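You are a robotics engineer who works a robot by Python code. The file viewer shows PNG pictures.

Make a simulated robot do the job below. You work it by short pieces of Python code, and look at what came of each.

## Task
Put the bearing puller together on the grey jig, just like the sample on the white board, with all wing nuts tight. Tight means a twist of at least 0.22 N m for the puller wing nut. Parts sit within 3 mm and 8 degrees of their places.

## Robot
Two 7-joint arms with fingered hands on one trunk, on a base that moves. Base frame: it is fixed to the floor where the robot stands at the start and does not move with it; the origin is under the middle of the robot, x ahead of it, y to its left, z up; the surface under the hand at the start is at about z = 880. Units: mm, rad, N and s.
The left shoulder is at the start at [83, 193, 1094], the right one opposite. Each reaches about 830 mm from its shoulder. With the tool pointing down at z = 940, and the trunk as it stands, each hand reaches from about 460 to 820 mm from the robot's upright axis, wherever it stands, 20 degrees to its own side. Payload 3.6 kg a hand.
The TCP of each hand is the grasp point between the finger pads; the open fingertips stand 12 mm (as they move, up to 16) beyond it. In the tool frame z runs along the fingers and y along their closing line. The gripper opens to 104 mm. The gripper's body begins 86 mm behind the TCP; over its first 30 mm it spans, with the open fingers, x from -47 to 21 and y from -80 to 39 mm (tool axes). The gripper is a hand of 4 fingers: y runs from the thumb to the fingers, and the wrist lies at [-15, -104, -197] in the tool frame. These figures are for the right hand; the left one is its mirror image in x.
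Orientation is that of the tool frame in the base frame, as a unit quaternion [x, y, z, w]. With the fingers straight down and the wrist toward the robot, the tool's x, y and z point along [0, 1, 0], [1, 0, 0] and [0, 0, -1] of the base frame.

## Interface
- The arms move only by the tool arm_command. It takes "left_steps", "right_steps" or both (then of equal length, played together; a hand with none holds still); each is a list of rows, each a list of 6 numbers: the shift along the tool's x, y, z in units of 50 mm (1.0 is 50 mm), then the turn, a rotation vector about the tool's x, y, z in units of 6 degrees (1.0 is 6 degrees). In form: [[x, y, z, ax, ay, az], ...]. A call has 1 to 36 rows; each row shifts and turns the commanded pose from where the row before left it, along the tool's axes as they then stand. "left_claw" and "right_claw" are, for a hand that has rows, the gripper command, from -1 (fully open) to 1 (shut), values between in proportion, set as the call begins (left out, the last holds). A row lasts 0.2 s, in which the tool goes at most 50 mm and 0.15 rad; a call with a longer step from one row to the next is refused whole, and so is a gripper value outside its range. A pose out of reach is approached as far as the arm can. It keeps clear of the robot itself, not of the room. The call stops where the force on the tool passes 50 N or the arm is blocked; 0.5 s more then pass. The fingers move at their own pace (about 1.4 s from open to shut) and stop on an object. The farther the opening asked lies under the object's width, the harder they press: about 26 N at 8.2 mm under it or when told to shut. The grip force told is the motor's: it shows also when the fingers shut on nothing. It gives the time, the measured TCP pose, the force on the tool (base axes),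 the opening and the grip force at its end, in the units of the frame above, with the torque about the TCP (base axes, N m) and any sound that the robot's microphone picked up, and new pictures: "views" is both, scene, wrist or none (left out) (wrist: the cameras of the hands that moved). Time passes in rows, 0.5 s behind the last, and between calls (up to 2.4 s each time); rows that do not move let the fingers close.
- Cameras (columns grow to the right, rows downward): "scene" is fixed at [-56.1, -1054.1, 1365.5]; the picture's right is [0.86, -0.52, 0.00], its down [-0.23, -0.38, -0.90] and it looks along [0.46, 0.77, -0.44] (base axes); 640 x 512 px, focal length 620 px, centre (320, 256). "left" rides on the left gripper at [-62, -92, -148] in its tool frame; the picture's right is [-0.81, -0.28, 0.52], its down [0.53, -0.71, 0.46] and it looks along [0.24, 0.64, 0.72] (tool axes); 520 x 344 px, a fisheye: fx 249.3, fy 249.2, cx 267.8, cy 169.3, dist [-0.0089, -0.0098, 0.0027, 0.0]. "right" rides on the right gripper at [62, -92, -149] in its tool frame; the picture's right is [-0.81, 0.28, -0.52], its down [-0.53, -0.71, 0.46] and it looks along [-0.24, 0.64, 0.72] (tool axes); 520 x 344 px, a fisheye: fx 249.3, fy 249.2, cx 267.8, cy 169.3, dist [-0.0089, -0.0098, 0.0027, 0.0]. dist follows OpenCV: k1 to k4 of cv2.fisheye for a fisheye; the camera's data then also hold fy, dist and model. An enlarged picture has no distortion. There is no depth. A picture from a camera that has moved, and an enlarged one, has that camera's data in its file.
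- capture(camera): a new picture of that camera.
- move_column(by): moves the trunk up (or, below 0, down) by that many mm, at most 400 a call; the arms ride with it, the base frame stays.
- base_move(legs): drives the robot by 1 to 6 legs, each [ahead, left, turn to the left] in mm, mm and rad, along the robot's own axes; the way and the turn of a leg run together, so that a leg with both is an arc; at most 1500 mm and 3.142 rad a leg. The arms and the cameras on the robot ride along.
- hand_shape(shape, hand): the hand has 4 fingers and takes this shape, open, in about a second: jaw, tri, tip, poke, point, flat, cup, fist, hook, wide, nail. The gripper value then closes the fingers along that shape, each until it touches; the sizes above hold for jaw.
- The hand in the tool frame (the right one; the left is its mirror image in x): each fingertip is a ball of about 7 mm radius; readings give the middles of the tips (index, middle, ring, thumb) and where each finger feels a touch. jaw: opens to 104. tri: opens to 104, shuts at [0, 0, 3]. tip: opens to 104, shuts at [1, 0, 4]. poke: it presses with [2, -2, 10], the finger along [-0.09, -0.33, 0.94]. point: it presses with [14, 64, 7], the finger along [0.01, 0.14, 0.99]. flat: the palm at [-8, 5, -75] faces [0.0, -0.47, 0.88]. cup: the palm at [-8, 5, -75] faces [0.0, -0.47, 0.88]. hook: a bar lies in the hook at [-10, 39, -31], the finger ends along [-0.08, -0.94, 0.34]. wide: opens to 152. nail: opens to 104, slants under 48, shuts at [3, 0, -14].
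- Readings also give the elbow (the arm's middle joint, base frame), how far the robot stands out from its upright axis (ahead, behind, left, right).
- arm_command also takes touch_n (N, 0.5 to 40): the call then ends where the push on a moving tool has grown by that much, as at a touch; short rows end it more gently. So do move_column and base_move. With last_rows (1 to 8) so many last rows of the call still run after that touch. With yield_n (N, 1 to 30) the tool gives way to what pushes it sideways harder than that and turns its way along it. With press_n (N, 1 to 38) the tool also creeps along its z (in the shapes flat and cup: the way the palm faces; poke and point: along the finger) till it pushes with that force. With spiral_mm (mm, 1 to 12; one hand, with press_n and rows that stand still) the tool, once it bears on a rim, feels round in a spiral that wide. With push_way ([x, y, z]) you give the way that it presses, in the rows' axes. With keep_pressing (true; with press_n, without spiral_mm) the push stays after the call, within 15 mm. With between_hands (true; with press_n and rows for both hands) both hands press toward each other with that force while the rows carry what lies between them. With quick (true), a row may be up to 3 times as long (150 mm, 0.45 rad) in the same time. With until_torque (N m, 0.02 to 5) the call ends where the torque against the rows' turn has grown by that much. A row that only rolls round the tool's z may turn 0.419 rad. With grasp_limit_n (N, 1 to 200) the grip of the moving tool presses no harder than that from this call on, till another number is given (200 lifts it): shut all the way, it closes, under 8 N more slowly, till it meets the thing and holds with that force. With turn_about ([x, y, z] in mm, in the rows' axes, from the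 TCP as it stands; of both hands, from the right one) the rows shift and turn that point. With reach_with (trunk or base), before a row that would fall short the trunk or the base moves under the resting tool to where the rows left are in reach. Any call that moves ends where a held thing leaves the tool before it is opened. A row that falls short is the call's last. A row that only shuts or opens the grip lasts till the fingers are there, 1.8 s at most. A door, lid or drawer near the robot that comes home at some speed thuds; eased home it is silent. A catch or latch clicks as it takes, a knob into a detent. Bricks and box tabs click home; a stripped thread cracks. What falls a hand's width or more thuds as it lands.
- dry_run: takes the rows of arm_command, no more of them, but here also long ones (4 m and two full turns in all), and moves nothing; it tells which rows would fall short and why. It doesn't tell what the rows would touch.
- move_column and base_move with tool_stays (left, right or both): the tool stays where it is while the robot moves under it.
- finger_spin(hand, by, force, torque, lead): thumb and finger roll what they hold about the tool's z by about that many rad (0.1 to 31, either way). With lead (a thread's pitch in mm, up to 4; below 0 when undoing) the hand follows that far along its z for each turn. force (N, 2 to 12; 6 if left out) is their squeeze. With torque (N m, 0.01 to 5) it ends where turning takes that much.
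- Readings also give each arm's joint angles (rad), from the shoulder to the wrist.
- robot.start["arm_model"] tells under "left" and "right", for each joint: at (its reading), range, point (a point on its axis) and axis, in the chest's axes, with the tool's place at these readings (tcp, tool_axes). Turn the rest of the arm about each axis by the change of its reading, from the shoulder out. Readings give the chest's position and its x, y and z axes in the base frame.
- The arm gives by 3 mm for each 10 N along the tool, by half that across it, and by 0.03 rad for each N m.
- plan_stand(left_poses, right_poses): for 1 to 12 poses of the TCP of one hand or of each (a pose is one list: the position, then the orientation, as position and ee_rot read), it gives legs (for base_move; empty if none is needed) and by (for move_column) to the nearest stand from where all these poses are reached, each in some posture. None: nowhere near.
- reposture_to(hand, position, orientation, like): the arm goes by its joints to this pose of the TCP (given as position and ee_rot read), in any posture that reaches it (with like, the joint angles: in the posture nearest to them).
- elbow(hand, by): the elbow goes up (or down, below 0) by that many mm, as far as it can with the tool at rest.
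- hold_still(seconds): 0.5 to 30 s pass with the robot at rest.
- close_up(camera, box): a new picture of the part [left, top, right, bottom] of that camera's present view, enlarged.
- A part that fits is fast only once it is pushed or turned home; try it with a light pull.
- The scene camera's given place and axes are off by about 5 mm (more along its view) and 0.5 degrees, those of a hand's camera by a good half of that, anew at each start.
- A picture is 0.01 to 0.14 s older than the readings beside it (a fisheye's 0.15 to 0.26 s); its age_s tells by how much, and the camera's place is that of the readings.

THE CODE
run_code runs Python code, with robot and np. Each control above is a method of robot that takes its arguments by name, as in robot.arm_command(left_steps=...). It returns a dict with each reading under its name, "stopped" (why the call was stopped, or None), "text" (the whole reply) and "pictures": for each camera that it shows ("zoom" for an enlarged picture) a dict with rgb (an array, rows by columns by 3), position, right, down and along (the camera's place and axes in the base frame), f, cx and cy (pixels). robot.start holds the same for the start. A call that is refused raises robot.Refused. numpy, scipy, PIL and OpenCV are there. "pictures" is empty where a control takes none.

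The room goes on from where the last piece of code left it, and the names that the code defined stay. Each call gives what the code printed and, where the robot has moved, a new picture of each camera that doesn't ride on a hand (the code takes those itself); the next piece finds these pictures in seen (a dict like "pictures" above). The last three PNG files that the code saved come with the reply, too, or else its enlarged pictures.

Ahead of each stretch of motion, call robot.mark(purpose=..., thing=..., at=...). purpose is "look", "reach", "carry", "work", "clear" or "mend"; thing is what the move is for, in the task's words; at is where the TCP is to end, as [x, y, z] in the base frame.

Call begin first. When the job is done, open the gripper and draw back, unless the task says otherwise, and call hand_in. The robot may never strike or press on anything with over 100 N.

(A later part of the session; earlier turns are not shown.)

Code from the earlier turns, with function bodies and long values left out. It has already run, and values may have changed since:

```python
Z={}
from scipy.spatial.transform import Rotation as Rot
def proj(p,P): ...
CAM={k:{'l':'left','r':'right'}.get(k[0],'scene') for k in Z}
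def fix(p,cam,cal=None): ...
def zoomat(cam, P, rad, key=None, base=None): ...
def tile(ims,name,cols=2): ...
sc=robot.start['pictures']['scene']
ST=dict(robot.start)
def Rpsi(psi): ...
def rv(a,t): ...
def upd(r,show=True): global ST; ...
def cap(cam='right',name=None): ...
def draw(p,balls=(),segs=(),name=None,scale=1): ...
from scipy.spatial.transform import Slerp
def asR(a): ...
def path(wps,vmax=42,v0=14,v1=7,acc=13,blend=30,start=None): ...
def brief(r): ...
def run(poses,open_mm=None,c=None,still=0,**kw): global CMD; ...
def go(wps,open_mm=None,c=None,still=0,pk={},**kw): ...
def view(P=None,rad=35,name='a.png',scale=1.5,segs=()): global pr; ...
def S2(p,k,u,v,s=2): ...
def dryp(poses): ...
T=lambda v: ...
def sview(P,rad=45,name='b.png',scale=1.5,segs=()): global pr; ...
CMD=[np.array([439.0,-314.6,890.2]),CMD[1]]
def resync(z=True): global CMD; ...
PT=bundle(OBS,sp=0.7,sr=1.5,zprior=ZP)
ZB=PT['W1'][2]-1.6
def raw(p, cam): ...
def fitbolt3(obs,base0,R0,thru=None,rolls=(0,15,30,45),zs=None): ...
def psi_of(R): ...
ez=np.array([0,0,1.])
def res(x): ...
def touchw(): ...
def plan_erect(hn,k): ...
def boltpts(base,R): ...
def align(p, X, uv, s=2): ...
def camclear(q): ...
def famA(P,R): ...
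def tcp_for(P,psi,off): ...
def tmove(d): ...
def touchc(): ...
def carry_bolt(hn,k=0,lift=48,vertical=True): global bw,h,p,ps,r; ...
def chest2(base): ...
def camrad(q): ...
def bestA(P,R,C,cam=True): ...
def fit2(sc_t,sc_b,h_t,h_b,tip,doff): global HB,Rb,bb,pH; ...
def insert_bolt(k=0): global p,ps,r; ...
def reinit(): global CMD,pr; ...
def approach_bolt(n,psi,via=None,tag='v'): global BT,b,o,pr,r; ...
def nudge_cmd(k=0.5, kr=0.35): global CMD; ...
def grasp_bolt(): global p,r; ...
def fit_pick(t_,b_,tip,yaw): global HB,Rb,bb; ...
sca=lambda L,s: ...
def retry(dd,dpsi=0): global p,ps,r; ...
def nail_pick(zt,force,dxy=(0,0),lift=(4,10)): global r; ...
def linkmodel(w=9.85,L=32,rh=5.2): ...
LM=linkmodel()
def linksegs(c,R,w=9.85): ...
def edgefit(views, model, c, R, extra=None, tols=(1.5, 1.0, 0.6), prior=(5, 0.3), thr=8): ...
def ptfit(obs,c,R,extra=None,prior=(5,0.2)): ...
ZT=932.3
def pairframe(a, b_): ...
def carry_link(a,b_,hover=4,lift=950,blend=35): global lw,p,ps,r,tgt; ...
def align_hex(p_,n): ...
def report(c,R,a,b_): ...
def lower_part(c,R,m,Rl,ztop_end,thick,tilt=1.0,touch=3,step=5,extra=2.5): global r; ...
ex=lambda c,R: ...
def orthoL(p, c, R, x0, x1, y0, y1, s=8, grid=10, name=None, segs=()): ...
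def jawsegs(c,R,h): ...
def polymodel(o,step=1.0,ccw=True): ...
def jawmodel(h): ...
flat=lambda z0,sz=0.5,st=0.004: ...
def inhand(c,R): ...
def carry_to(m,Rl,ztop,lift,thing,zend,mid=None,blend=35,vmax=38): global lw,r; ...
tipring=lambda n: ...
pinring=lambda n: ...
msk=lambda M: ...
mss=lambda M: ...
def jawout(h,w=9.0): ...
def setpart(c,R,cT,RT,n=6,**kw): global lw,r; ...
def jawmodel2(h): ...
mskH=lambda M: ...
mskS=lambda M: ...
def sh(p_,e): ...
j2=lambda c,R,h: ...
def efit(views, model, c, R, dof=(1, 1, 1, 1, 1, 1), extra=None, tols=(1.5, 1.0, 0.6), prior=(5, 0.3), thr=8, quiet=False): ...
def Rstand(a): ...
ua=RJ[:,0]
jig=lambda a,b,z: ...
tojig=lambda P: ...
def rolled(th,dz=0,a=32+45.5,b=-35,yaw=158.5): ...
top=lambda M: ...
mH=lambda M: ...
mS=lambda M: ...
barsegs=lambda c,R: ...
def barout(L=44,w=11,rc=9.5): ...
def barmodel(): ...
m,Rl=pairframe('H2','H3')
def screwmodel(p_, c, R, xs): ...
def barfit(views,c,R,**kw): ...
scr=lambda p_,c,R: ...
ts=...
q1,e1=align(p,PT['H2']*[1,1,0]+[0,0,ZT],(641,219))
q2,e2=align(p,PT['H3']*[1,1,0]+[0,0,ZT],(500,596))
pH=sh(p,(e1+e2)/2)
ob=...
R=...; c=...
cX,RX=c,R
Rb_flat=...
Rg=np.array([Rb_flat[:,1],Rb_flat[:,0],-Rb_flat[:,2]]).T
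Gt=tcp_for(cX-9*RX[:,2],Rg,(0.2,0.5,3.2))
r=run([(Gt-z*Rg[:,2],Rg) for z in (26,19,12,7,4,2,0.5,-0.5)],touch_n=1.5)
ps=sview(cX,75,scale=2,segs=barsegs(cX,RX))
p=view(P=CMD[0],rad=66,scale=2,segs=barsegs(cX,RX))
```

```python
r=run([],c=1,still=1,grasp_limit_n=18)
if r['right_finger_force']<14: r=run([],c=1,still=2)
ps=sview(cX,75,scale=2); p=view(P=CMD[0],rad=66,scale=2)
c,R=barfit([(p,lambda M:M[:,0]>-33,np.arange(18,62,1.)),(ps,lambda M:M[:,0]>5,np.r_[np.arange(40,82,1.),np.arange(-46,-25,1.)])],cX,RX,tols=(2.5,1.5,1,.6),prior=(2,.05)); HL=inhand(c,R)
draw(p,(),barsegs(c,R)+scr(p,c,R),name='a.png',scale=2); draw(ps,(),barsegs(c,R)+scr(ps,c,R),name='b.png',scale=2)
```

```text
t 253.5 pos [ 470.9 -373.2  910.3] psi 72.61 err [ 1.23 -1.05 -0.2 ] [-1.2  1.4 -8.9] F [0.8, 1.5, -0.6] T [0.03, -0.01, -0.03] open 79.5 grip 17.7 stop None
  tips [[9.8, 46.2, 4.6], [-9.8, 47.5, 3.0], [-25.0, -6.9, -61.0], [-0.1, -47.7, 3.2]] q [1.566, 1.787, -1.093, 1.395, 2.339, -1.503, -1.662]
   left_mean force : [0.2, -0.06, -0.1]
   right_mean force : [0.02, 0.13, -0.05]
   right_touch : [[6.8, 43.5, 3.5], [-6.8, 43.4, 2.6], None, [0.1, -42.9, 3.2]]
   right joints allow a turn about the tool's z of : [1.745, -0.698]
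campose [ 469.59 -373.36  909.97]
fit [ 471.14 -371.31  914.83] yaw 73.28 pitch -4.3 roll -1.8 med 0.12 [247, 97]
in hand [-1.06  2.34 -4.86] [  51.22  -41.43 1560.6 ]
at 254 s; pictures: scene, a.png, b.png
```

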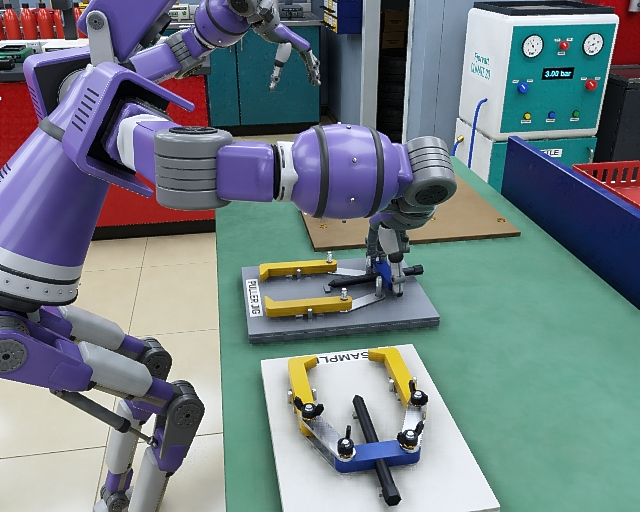

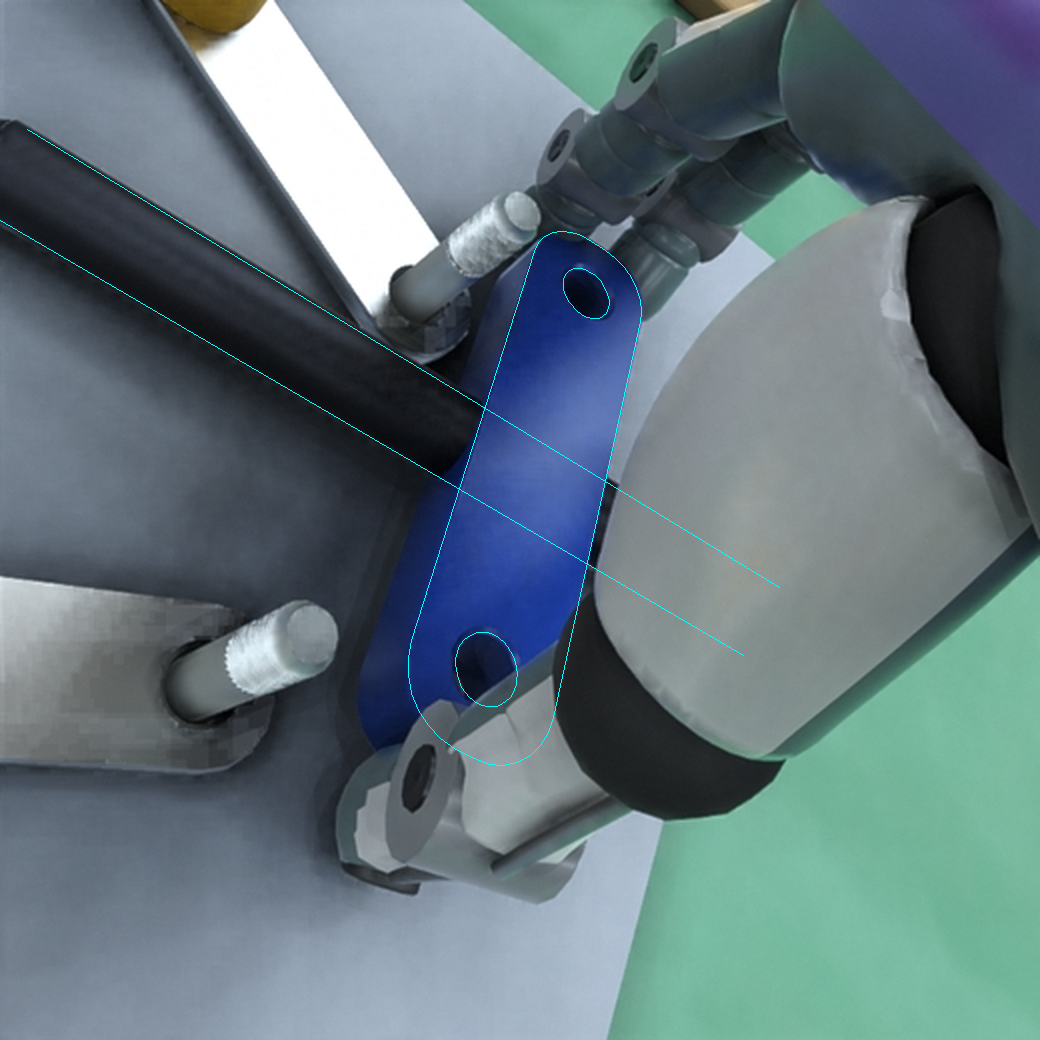

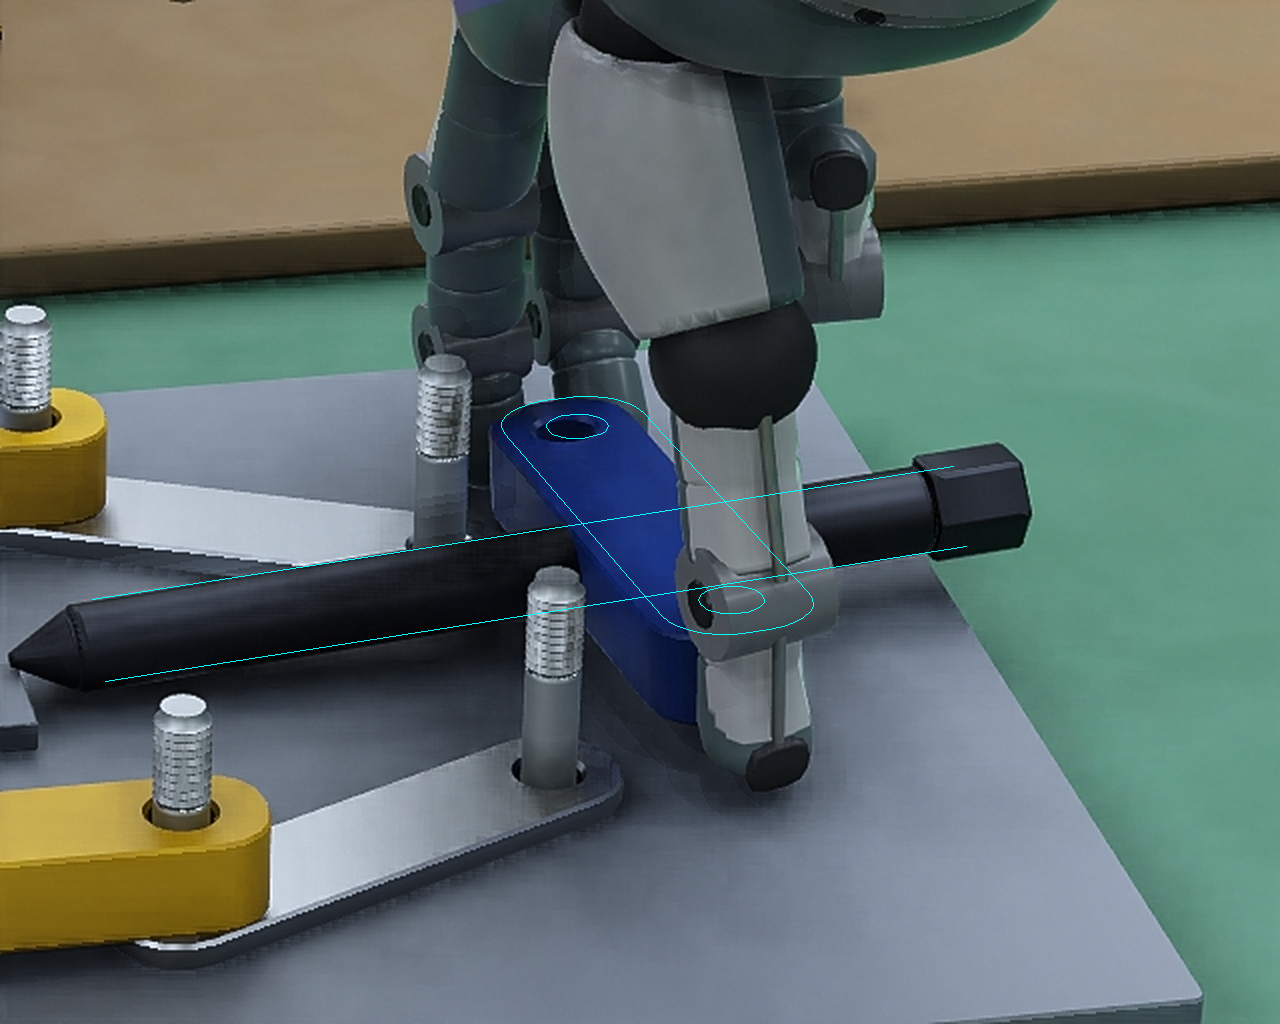

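```python
D=Rl@RX.T; cT=m+[0,0,ZT+14+5.5]; Pt=cT+D@(CMD[0]-cX); Rt=D@CMD[1]; p0=CMD[0].copy()
Rm=Slerp([0,1],Rot.from_matrix([CMD[1],Rt]))(0.7).as_matrix()
pp=path([(np.array([p0[0]-2,p0[1]-3,Pt[2]+1.5]),Rm),(Pt,Rt)],vmax=11,v0=3,v1=4,acc=3,blend=9)
if dryp(pp+[(Pt-[0,0,36],Rt)]):
    robot.mark(purpose='carry',thing='crossbar',at=(Pt-[0,0,36]).tolist())
    r=run(pp,still=1); lw=(cT,Rl); print('camrad',camrad(ST['right_joint angles']))
    ps=sview(m+[-15,5,935],80,scale=2,segs=barsegs(*lw)+ts+scr(fix(sc,'scene'),*lw))
    p=view(P=m+[0,0,940]+20*ua,rad=72,scale=2,segs=barsegs(*lw)+ts)
```

```text
dry: 10 every row is in reach
t 255.8 pos [ 439.6 -377.1  947. ] psi 68.56 err [-0.73 -0.54 -0.69] [-10.3  -0.7  -0.9] F [-0.5, -0.2, -3.5] T [-0.03, -0.04, -0.01] open 79.4 grip 17.1 stop None
  tips [[9.8, 46.2, 4.6], [-9.4, 47.0, 4.0], [-25.5, -4.3, -66.6], [-0.1, -47.7, 3.2]] q [1.592, 1.88, -1.086, 1.389, 2.436, -1.58, -1.618]
   right_touch : [[7.5, 43.5, 4.4], [-6.6, 42.6, 3.7], None, [-0.1, -43.4, 2.7]]
   right joints allow a turn about the tool's z of : [1.571, -0.524]
camrad 50.711208793122196
campose [ 438.49 -376.49  947.32]
at 256 s; pictures: scene, b.png, a.png
```

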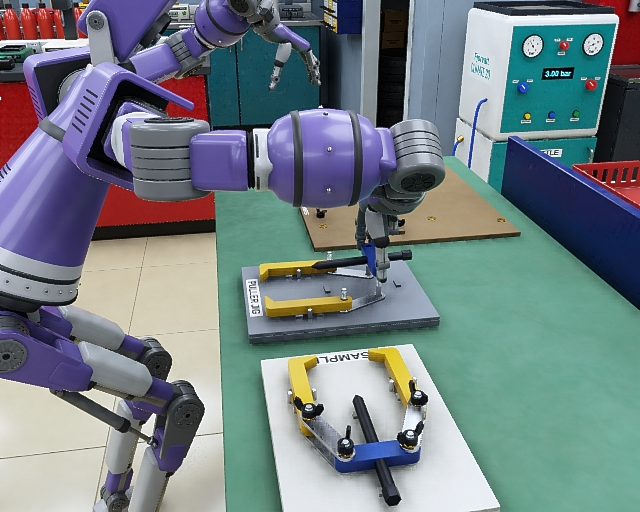

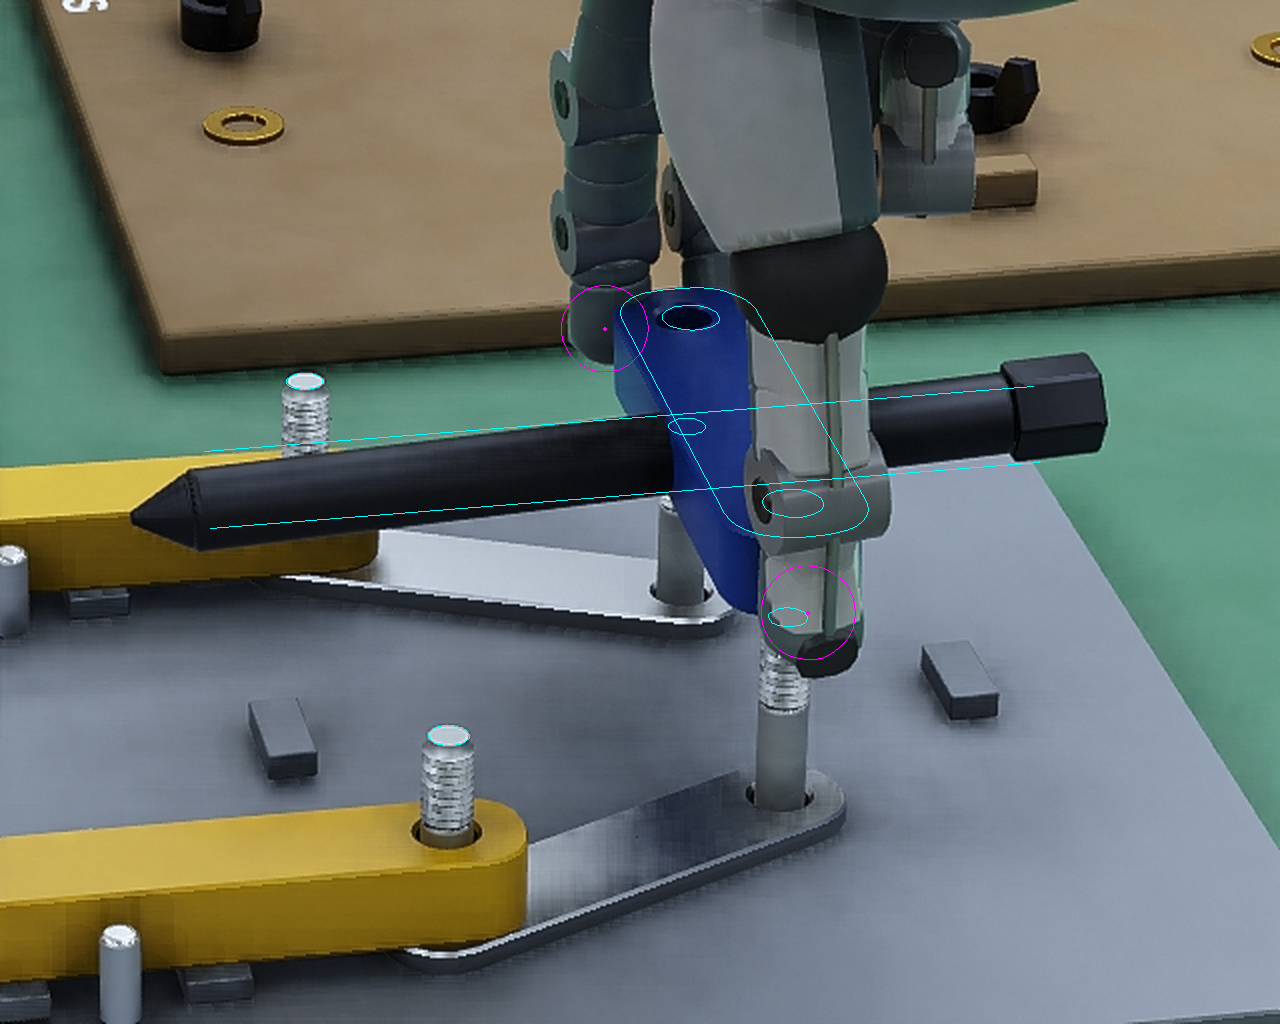

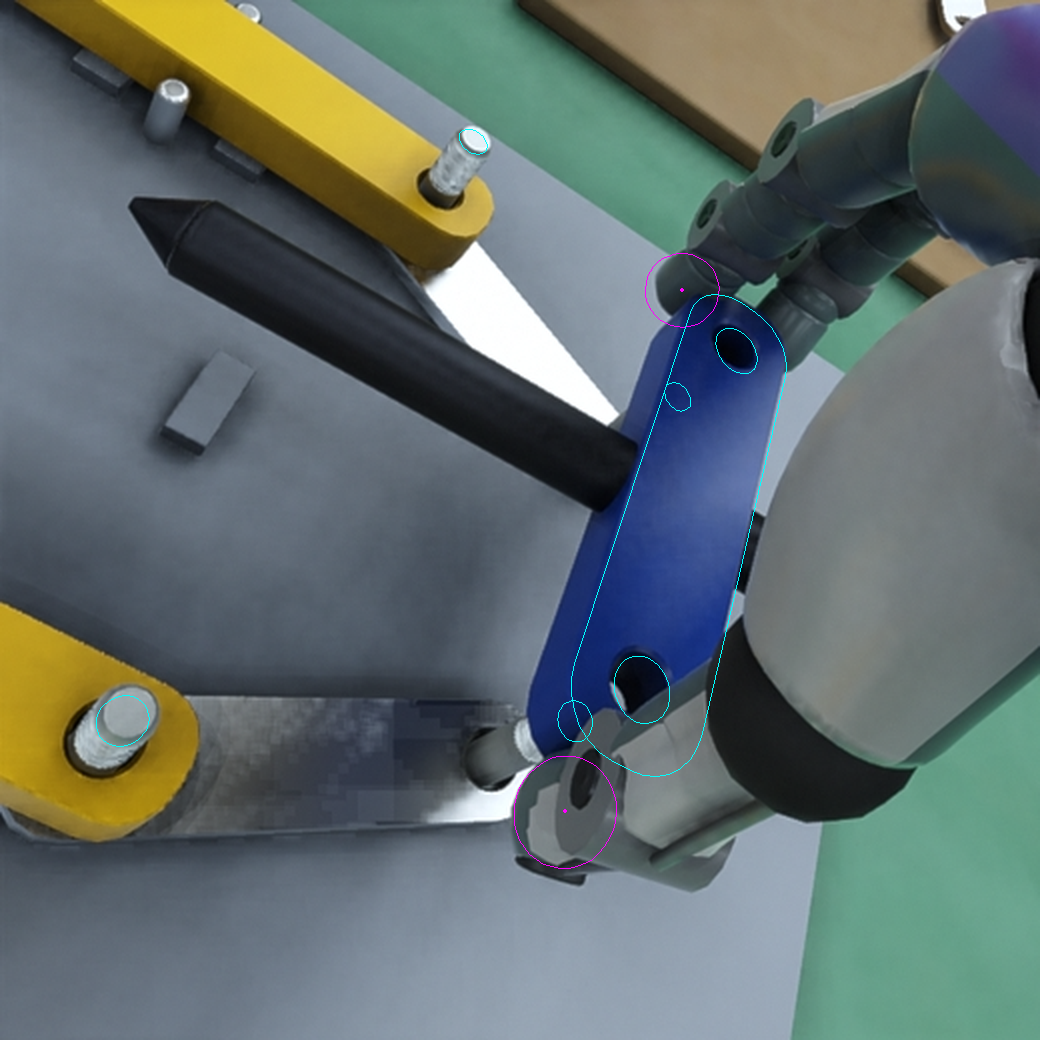

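```python
T_=lambda n:PT[n]*[1,1,0]+[0,0,ZT]
q1,e1=align(p,T_('H1'),(475,140)); q2,e2=align(p,T_('H4'),(128,717)); print(e1,e2); pH=sh(p,(e1+e2)/2)
ob=[S2(ps,(33,0,0),685,318),S2(ps,(0,96,-7),131,518),S2(pH,(33,0,0),738,348),S2(pH,(-33,0,0),641,686),S2(pH,(0,96,-7),130,202)]
c,R=ptfit(ob,*lw,prior=(3,0.06)); print(tojig(c),np.degrees(np.arcsin(R[2,:2])),np.degrees(np.arctan2(R[1,0],R[0,0])))
def rep(c,R):
    for s_,n in ((1,'H2'),(-1,'H3')): print(n,(tojig(c+s_*33*R[:,0]-14*R[:,2])-tojig(T_(n))).round(1))
rep(c,R)
c2,R2=barfit([(pH,lambda M:M[:,0]>-33,np.arange(22,82,1.)),(ps,lambda M:(M[:,0]>0)&(M[:,1]>-5),np.r_[np.arange(20,82,1.),np.arange(-46,-28,1.)])],c,R,tols=(1.2,.8,.6),prior=(1.5,.04)); rep(c2,R2)
draw(pH,(),barsegs(c2,R2)+scr(pH,c2,R2)+ts,name='a.png',scale=2); draw(ps,(),barsegs(c2,R2)+scr(ps,c2,R2),name='b.png',scale=2)
```

```text
[-0.22 -0.25 -0.33] [-0.46 -0.44 -0.17]
[-57.6 -59.9 951.5] [ 0.55 -1.95] 68.93058242068066
H2 [0.1 0.2 5.5]
H3 [-0.3  0.1  4.9]
fit [ 439.13 -375.47  952.06] yaw 68.89 pitch -0.0 roll -2.4 med 0.09 [241, 167]
H2 [ 0.8 -0.2  5.8]
H3 [ 0.4 -0.3  5.8]
at 256 s; pictures: a.png, b.png
```

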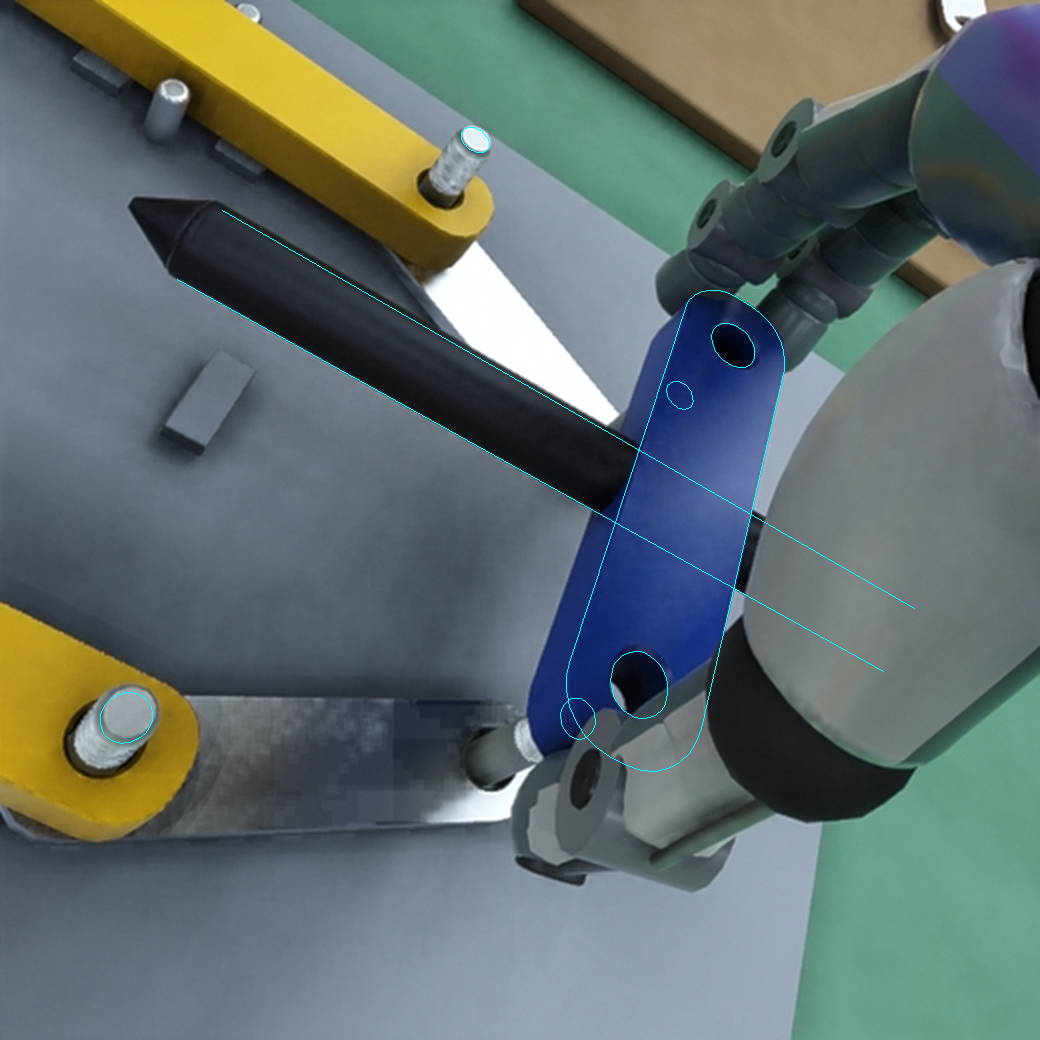

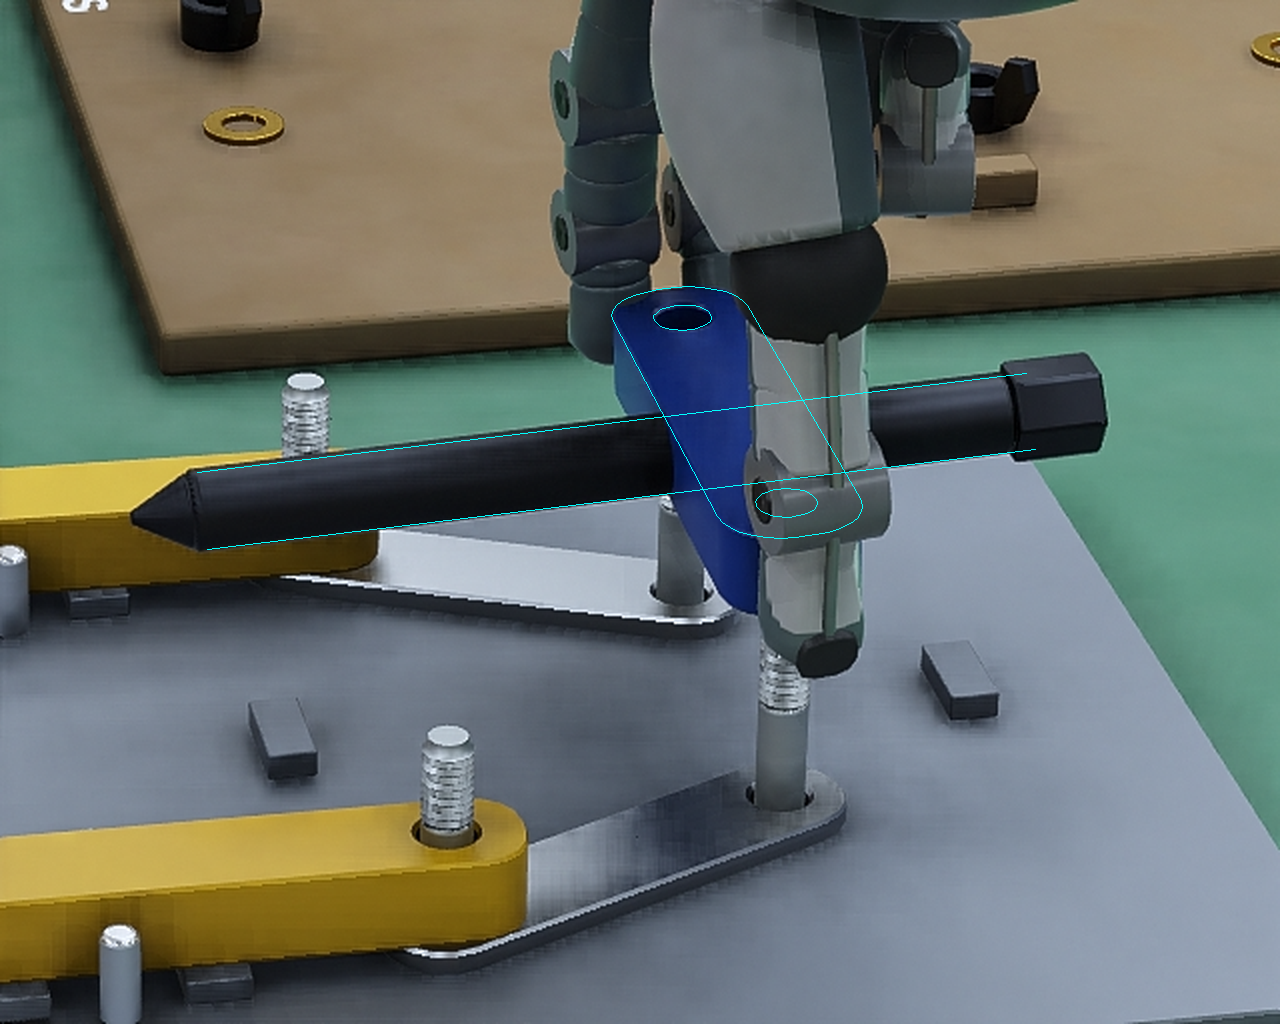

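```python
c3=(c+c2)/2; R3=Rot.from_matrix([R,R2]).mean().as_matrix()
lower_part(c3,R3,m,Rl,915.6,14,tilt=1.0,touch=3.5,step=4.5,extra=1.5)
lw=(m+[0,0,915.6],Rl)
ps=sview(m+[-15,5,925],80,scale=2,segs=barsegs(*lw)+ts+scr(fix(sc,'scene'),*lw))
```

```text
dry: 13 every row is in reach
t 258.8 pos [ 440.8 -377.1  910.9] psi 68.03 err [-0.2  -0.38  0.93] [-8.3  1.3 -2.4] F [0.0, 0.4, -0.3] T [-0.05, 0.03, 0.11] open 79.3 grip 17.8 stop None
  tips [[9.4, 47.7, 4.9], [-9.4, 46.9, 3.4], [-25.5, -4.3, -66.6], [1.0, -48.1, 2.7]] q [1.56, 1.845, -1.164, 1.367, 2.447, -1.524, -1.662]
   right_touch : [[7.0, 44.1, 4.0], [-7.8, 43.2, 2.6], None, [-0.2, -43.7, 3.7]]
   right joints allow a turn about the tool's z of : [1.745, -0.698]
left to go -1.5
campose [ 440.14 -377.96  909.98]
at 259 s; pictures: scene, b.png
```

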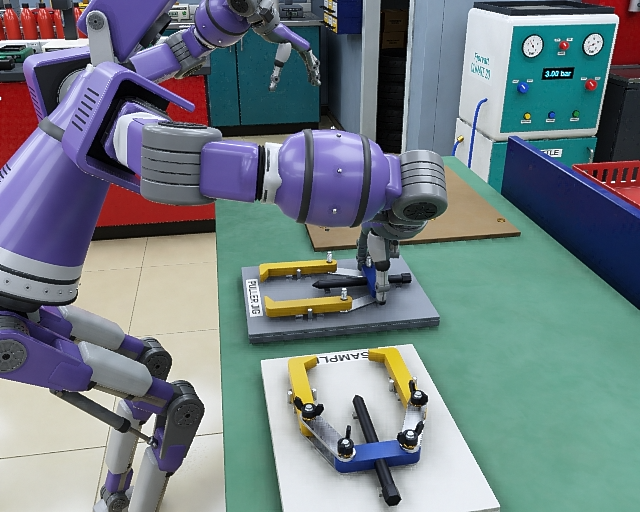

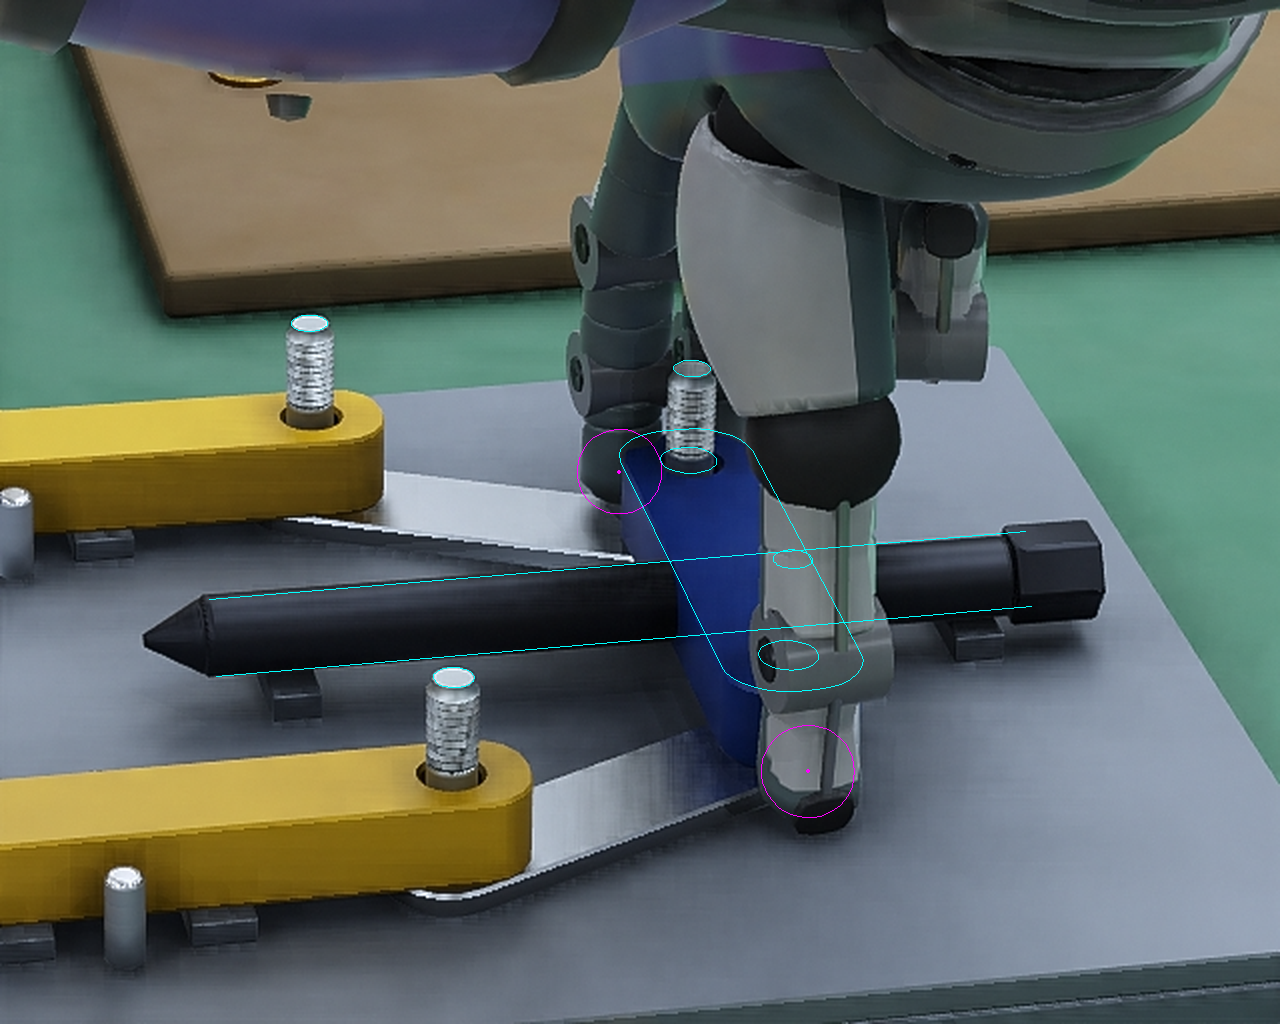

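```python
def linkframe(a,b_,roll):
    x=(PT[a]-PT[b_]); x/=np.linalg.norm(x); y=np.cross(ez,x); y/=np.linalg.norm(y); R=np.array([x,y,np.cross(x,y)]).T
    return (PT[a]+PT[b_])/2,R@rv([1,0,0],np.radians(roll))
F_=lambda k:fix(Z[k],CAM[k])
pl=cap('left'); zl=zoomat('left',(PT['LCa']+PT['LCb'])/2,55,key='vBLC',base=pl)
lC=linkframe('LCa','LCb',-36); lB=linkframe('LBa','LBb',-22)
tile([draw(F_('v8LC'),(),linksegs(*lC)),draw(F_('vBLC'),(),linksegs(*lC)),draw(F_('v9LB'),(),linksegs(*lB)),draw(F_('r3'),(),linksegs(*lB)+linksegs(*lC))],'a.png',2)
print([k for k in Z if 'LB' in k or 'LC' in k])
```

```text
['v1LBa', 'v1LCb', 'v8LC', 'v8LB', 'v9LB', 'vBLC']
at 259 s; pictures: a.png
```

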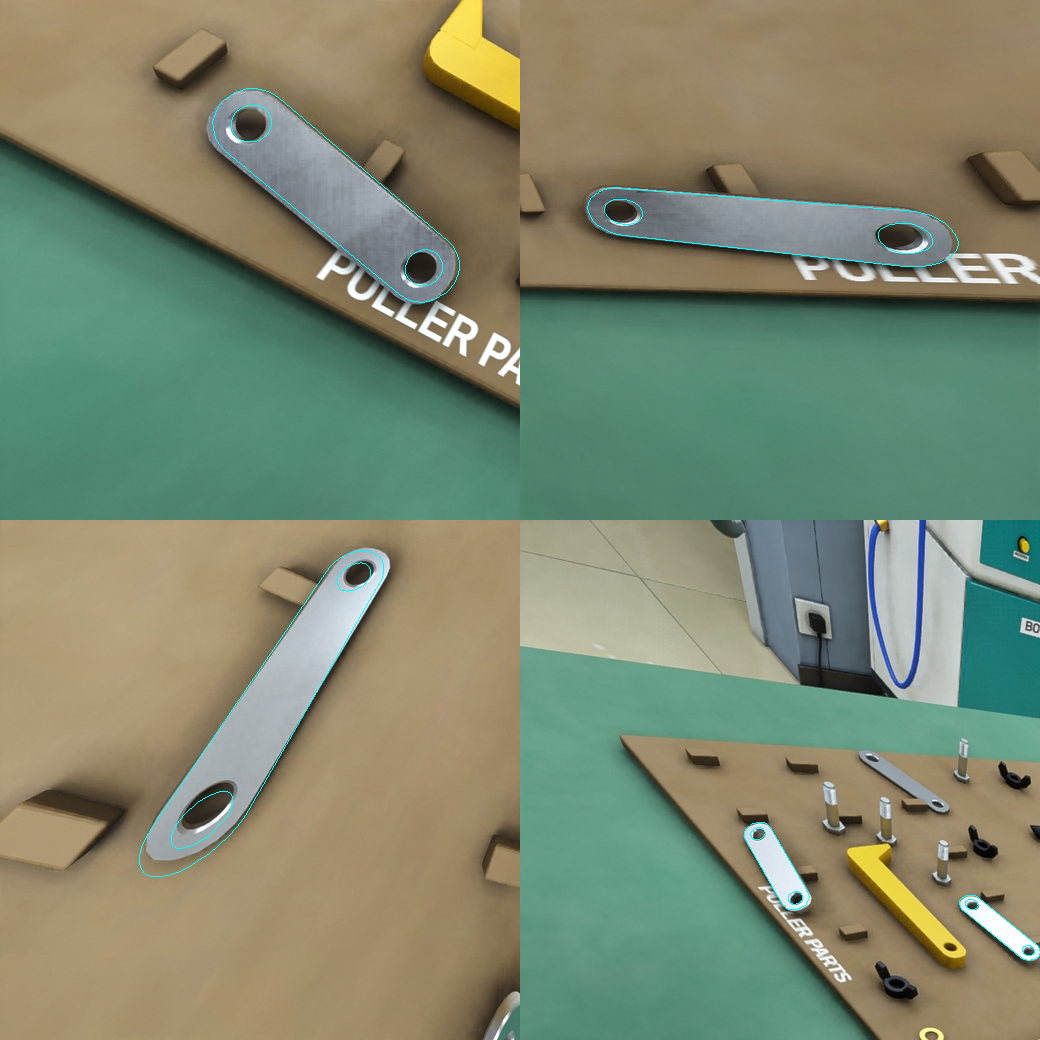

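```python
allm=lambda M:M[:,0]>-99
ks=[k for k in Z if CAM.get(k) in('right','left')]
for nm,l in (('LC',lC),('LB',lB)):
    for k in ks:
        q=F_(k); uv=proj(q,l[0]); v=l[0]-q['position']
        if 30<uv[0]<q['rgb'].shape[1]-30 and 30<uv[1]<q['rgb'].shape[0]-30 and v@q['along']>0: print(nm,k,np.round(v/np.linalg.norm(v),2),round(np.linalg.norm(v)),'px/mm %.1f'%(q['f']/np.linalg.norm(v)))
lC=efit([(F_('v8LC'),allm),(F_('vBLC'),allm),(F_('r3'),allm)],LM,*lC,tols=(2,1.2,.8),prior=(3,.2))
lB=efit([(F_('v9LB'),allm),(F_('v8LB'),lambda M:(M[:,0]>29)|((M[:,1]>5)&(M[:,0]>-5))),(F_('r3'),lambda M:M[:,0]>-35),(F_('l3'),lambda M:M[:,0]<-20)],LM,*lB,tols=(2,1.2,.8),prior=(3,.2))
for nm,(c,R) in (('LC',lC),('LB',lB)):
    print(nm,[(x,y,round((c+R@np.array([x,y,-4]))[2]-ZB,1)) for x in (32,0,-32) for y in (9.85,-9.85)])
tile([orthoL(F_('v8LC'),lC[0]*[1,1,0]+[0,0,898.8],rv(ez,np.radians(59.4)),-60,60,-35,30,s=8,segs=[]),orthoL(F_('v9LB'),lB[0]*[1,1,0]+[0,0,898.8],rv(ez,np.radians(80)),-60,60,-35,30,s=8)],'a.png',1)
draw(F_('p2'),name='b.png',scale=2)
```

```text
LC l2 [ 0.33  0.09 -0.94] 350 px/mm 2.0
LC r3 [ 0.5   0.56 -0.65] 554 px/mm 0.9
LC l0 [ 0.33  0.09 -0.94] 350 px/mm 0.5
LC v1LCb [ 0.33  0.3  -0.9 ] 404 px/mm 4.8
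LC v8LC [ 0.2  -0.   -0.98] 187 px/mm 2.8
LC vBLC [ 0.01 -0.38 -0.92] 356 px/mm 1.6
LB l2 [ 0.49 -0.25 -0.84] 395 px/mm 1.7
LB r3 [ 0.66  0.34 -0.67] 542 px/mm 0.9
LB r4 [ 0.66  0.34 -0.67] 542 px/mm 1.5
LB r5 [ 0.66  0.34 -0.67] 542 px/mm 1.5
LB l0 [ 0.49 -0.25 -0.84] 395 px/mm 0.5
LB v1JB [ 0.5  -0.02 -0.86] 420 px/mm 4.6
LB v1LBa [ 0.5  -0.02 -0.86] 420 px/mm 4.6
LB tip3 [ 0.35 -0.28 -0.9 ] 277 px/mm 4.6
LB v8LB [ 0.46 -0.51 -0.73] 254 px/mm 4.9
LB v9LB [ 0.17  0.13 -0.98] 184 px/mm 1.6
fit [555.16  35.68 899.55] yaw 59.84 pitch 0.0 roll -36.1 med 0.33 [83, 113, 131]
fit [633.92 -92.78 899.11] yaw 78.14 pitch -5.2 roll -21.0 med 0.24 [84, 48, 107, 50]
LC [(32, 9.85, np.float64(-0.3)), (32, -9.85, np.float64(11.3)), (0, 9.85, np.float64(-0.3)), (0, -9.85, np.float64(11.3)), (-32, 9.85, np.float64(-0.4)), (-32, -9.85, np.float64(11.2))]
LB [(32, 9.85, np.float64(-1.9)), (32, -9.85, np.float64(5.2)), (0, 9.85, np.float64(1.0)), (0, -9.85, np.float64(8.1)), (-32, 9.85, np.float64(3.9)), (-32, -9.85, np.float64(11.0))]
at 259 s; pictures: a.png, b.png
```

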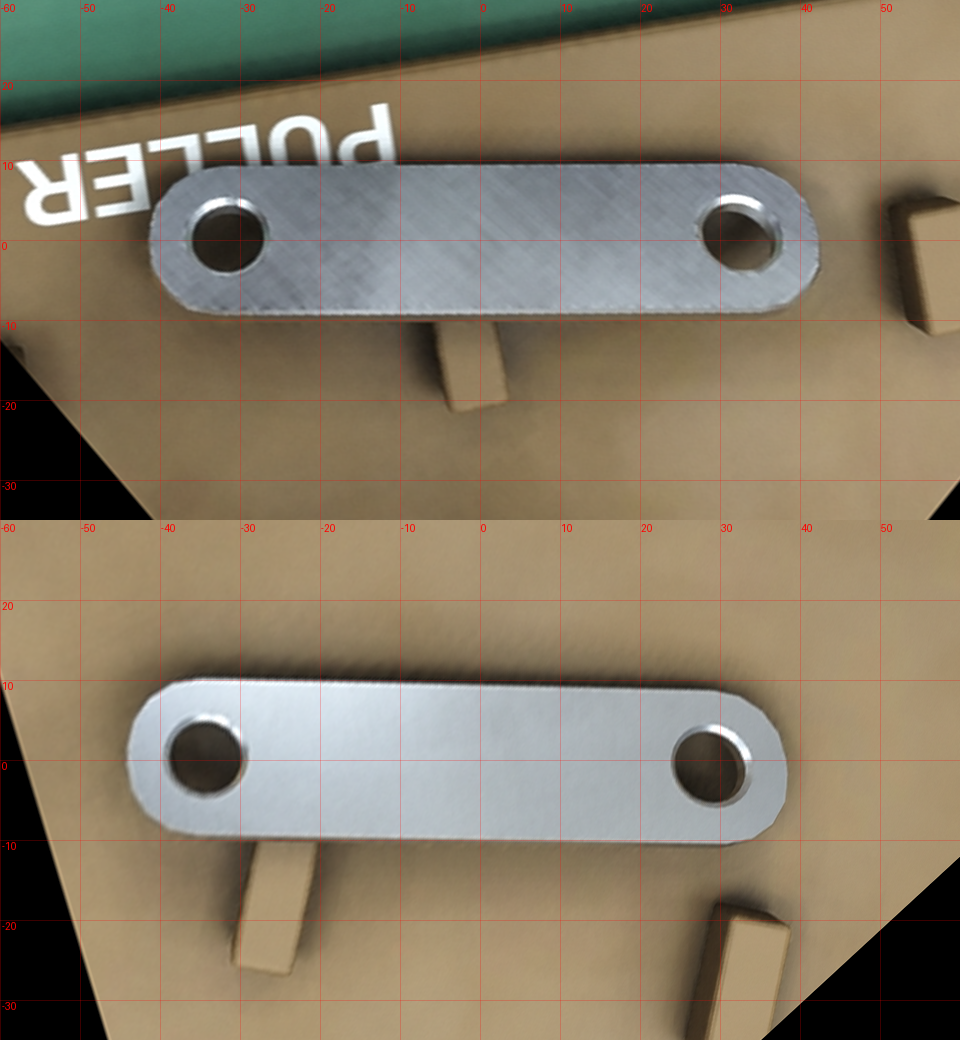

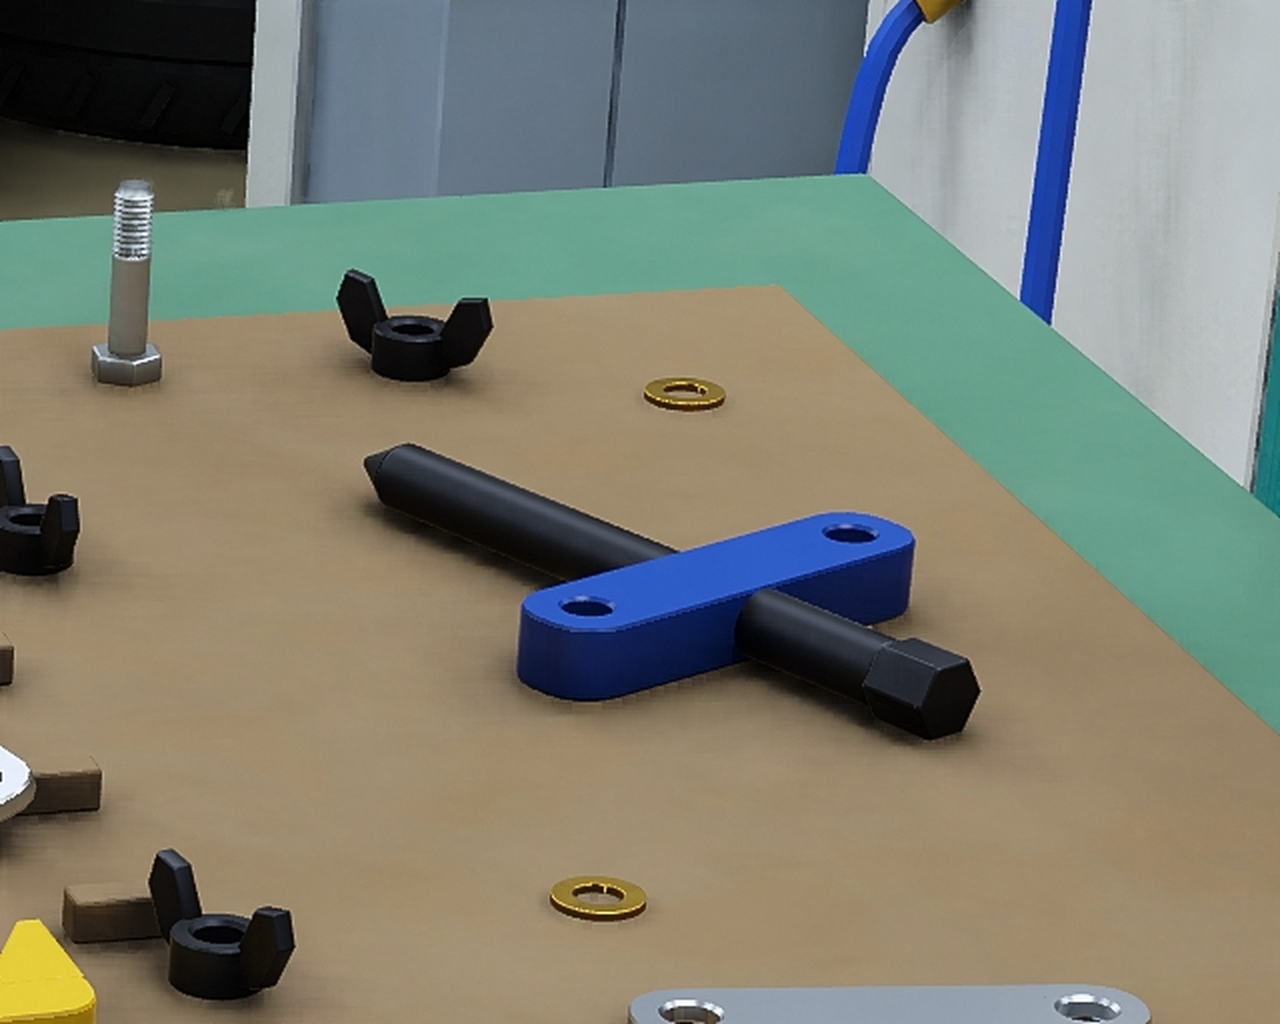

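```python
RB0=rv(ez,np.radians(78.5)); cB0=np.array([633.5,-93.2,0])
Gp=cB0-5*RB0[:,0]+9*RB0[:,1]   # index ball 3 mm beyond the high edge at opening 40
up=np.array([CMD[0][0],CMD[0][1],962.])
robot.mark(purpose='clear',thing='crossbar',at=up.tolist())
r=run([],c=-1,still=1)
r=go([(up,68.5)],pk=dict(v0=6,v1=10))
r=upd(robot.hand_shape(shape='nail',hand='right'),False); brief(r)
pp=path([((Gp[0]-25,Gp[1]-35,950),-3.),((Gp[0],Gp[1],908),-11.5)],v1=7)
if dryp(pp+[(np.array([Gp[0],Gp[1],884]),Rpsi(-11.5))]):
    robot.mark(purpose='reach',thing='link',at=[float(Gp[0]),float(Gp[1]),890.])
    r=run(pp,open_mm=40,still=1); nudge_cmd(0.7)
    p=view(P=lB[0],rad=52,scale=2,segs=linksegs(*lB)); ps=sview(lB[0],55,scale=1.5,segs=linksegs(*lB))
    pj=zoomat('scene',np.array([385,-355,915.]),115,base=sc); draw(pj,(),ts,name='c.png',scale=1.5)
```

```text
t 263.9 pos [ 440.8 -377.7  909.3] psi 67.91 err [-0.2  -0.98 -0.67] [-6.   3.  -4.3] F [-0.3, 0.6, 0.2] T [0.01, -0.03, -0.01] open 96.4 grip 0.0 stop None
  tips [[9.7, 59.1, 3.6], [-9.0, 59.6, 3.5], [-25.2, -6.2, -55.9], [0.7, -59.7, 0.4]] q [1.56, 1.845, -1.168, 1.367, 2.449, -1.522, -1.663]
   left_mean force : [0.04, 0.1, -0.08]
   right_mean force : [-0.04, 0.06, 0.37]
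   right joints allow a turn about the tool's z of : [1.745, -0.698]
t 265.3 pos [ 442.8 -376.8  962.6] psi 67.99 err [ 1.8  -0.08  0.6 ] [-4.3 -1.2 -9. ] F [-0.7, 0.0, -0.5] T [-0.04, 0.0, -0.03] open 96.4 grip 0.1 stop None
  tips [[9.7, 59.1, 3.6], [-9.0, 59.6, 3.5], [-25.2, -6.2, -55.9], [0.7, -59.7, 0.4]] q [1.573, 1.88, -1.004, 1.412, 2.377, -1.597, -1.546]
   right joints allow a turn about the tool's z of : [1.571, -0.524]
t 266.2 pos [ 442.8 -377.   962.2] psi 67.99 err [ 1.8  -0.28  0.2 ] [-2.3 -1.6 -9. ] F [0.8, -0.9, -0.4] T [-0.01, -0.06, -0.02] open 92.4 grip 0.0 stop None
  tips [[0.4, 58.6, 1.7], [-8.5, -4.0, -43.2], [-25.2, -6.2, -55.9], [0.4, -59.7, 2.7]] q [1.573, 1.88, -1.005, 1.412, 2.379, -1.597, -1.548]
dry: 14 every row is in reach
t 269.4 pos [624.5 -98.7 906.4] psi -11.61 err [ 0.82 -2.39 -1.6 ] [-5.6  0.6 -1.9] F [-0.2, -0.1, -0.9] T [0.0, -0.01, -0.01] open 41.1 grip 0.0 stop None
  tips [[1.4, 27.0, -13.8], [-9.3, -3.7, -46.4], [-25.3, -7.5, -54.6], [0.7, -27.3, -14.7]] q [1.368, 1.038, -0.59, 2.206, 0.82, -1.702, 1.012]
   right joints allow a turn about the tool's z of : [1.92, -3.84]
campose [624.23 -98.91 905.13]
at 269 s; pictures: scene, a.png, b.png, c.png
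```

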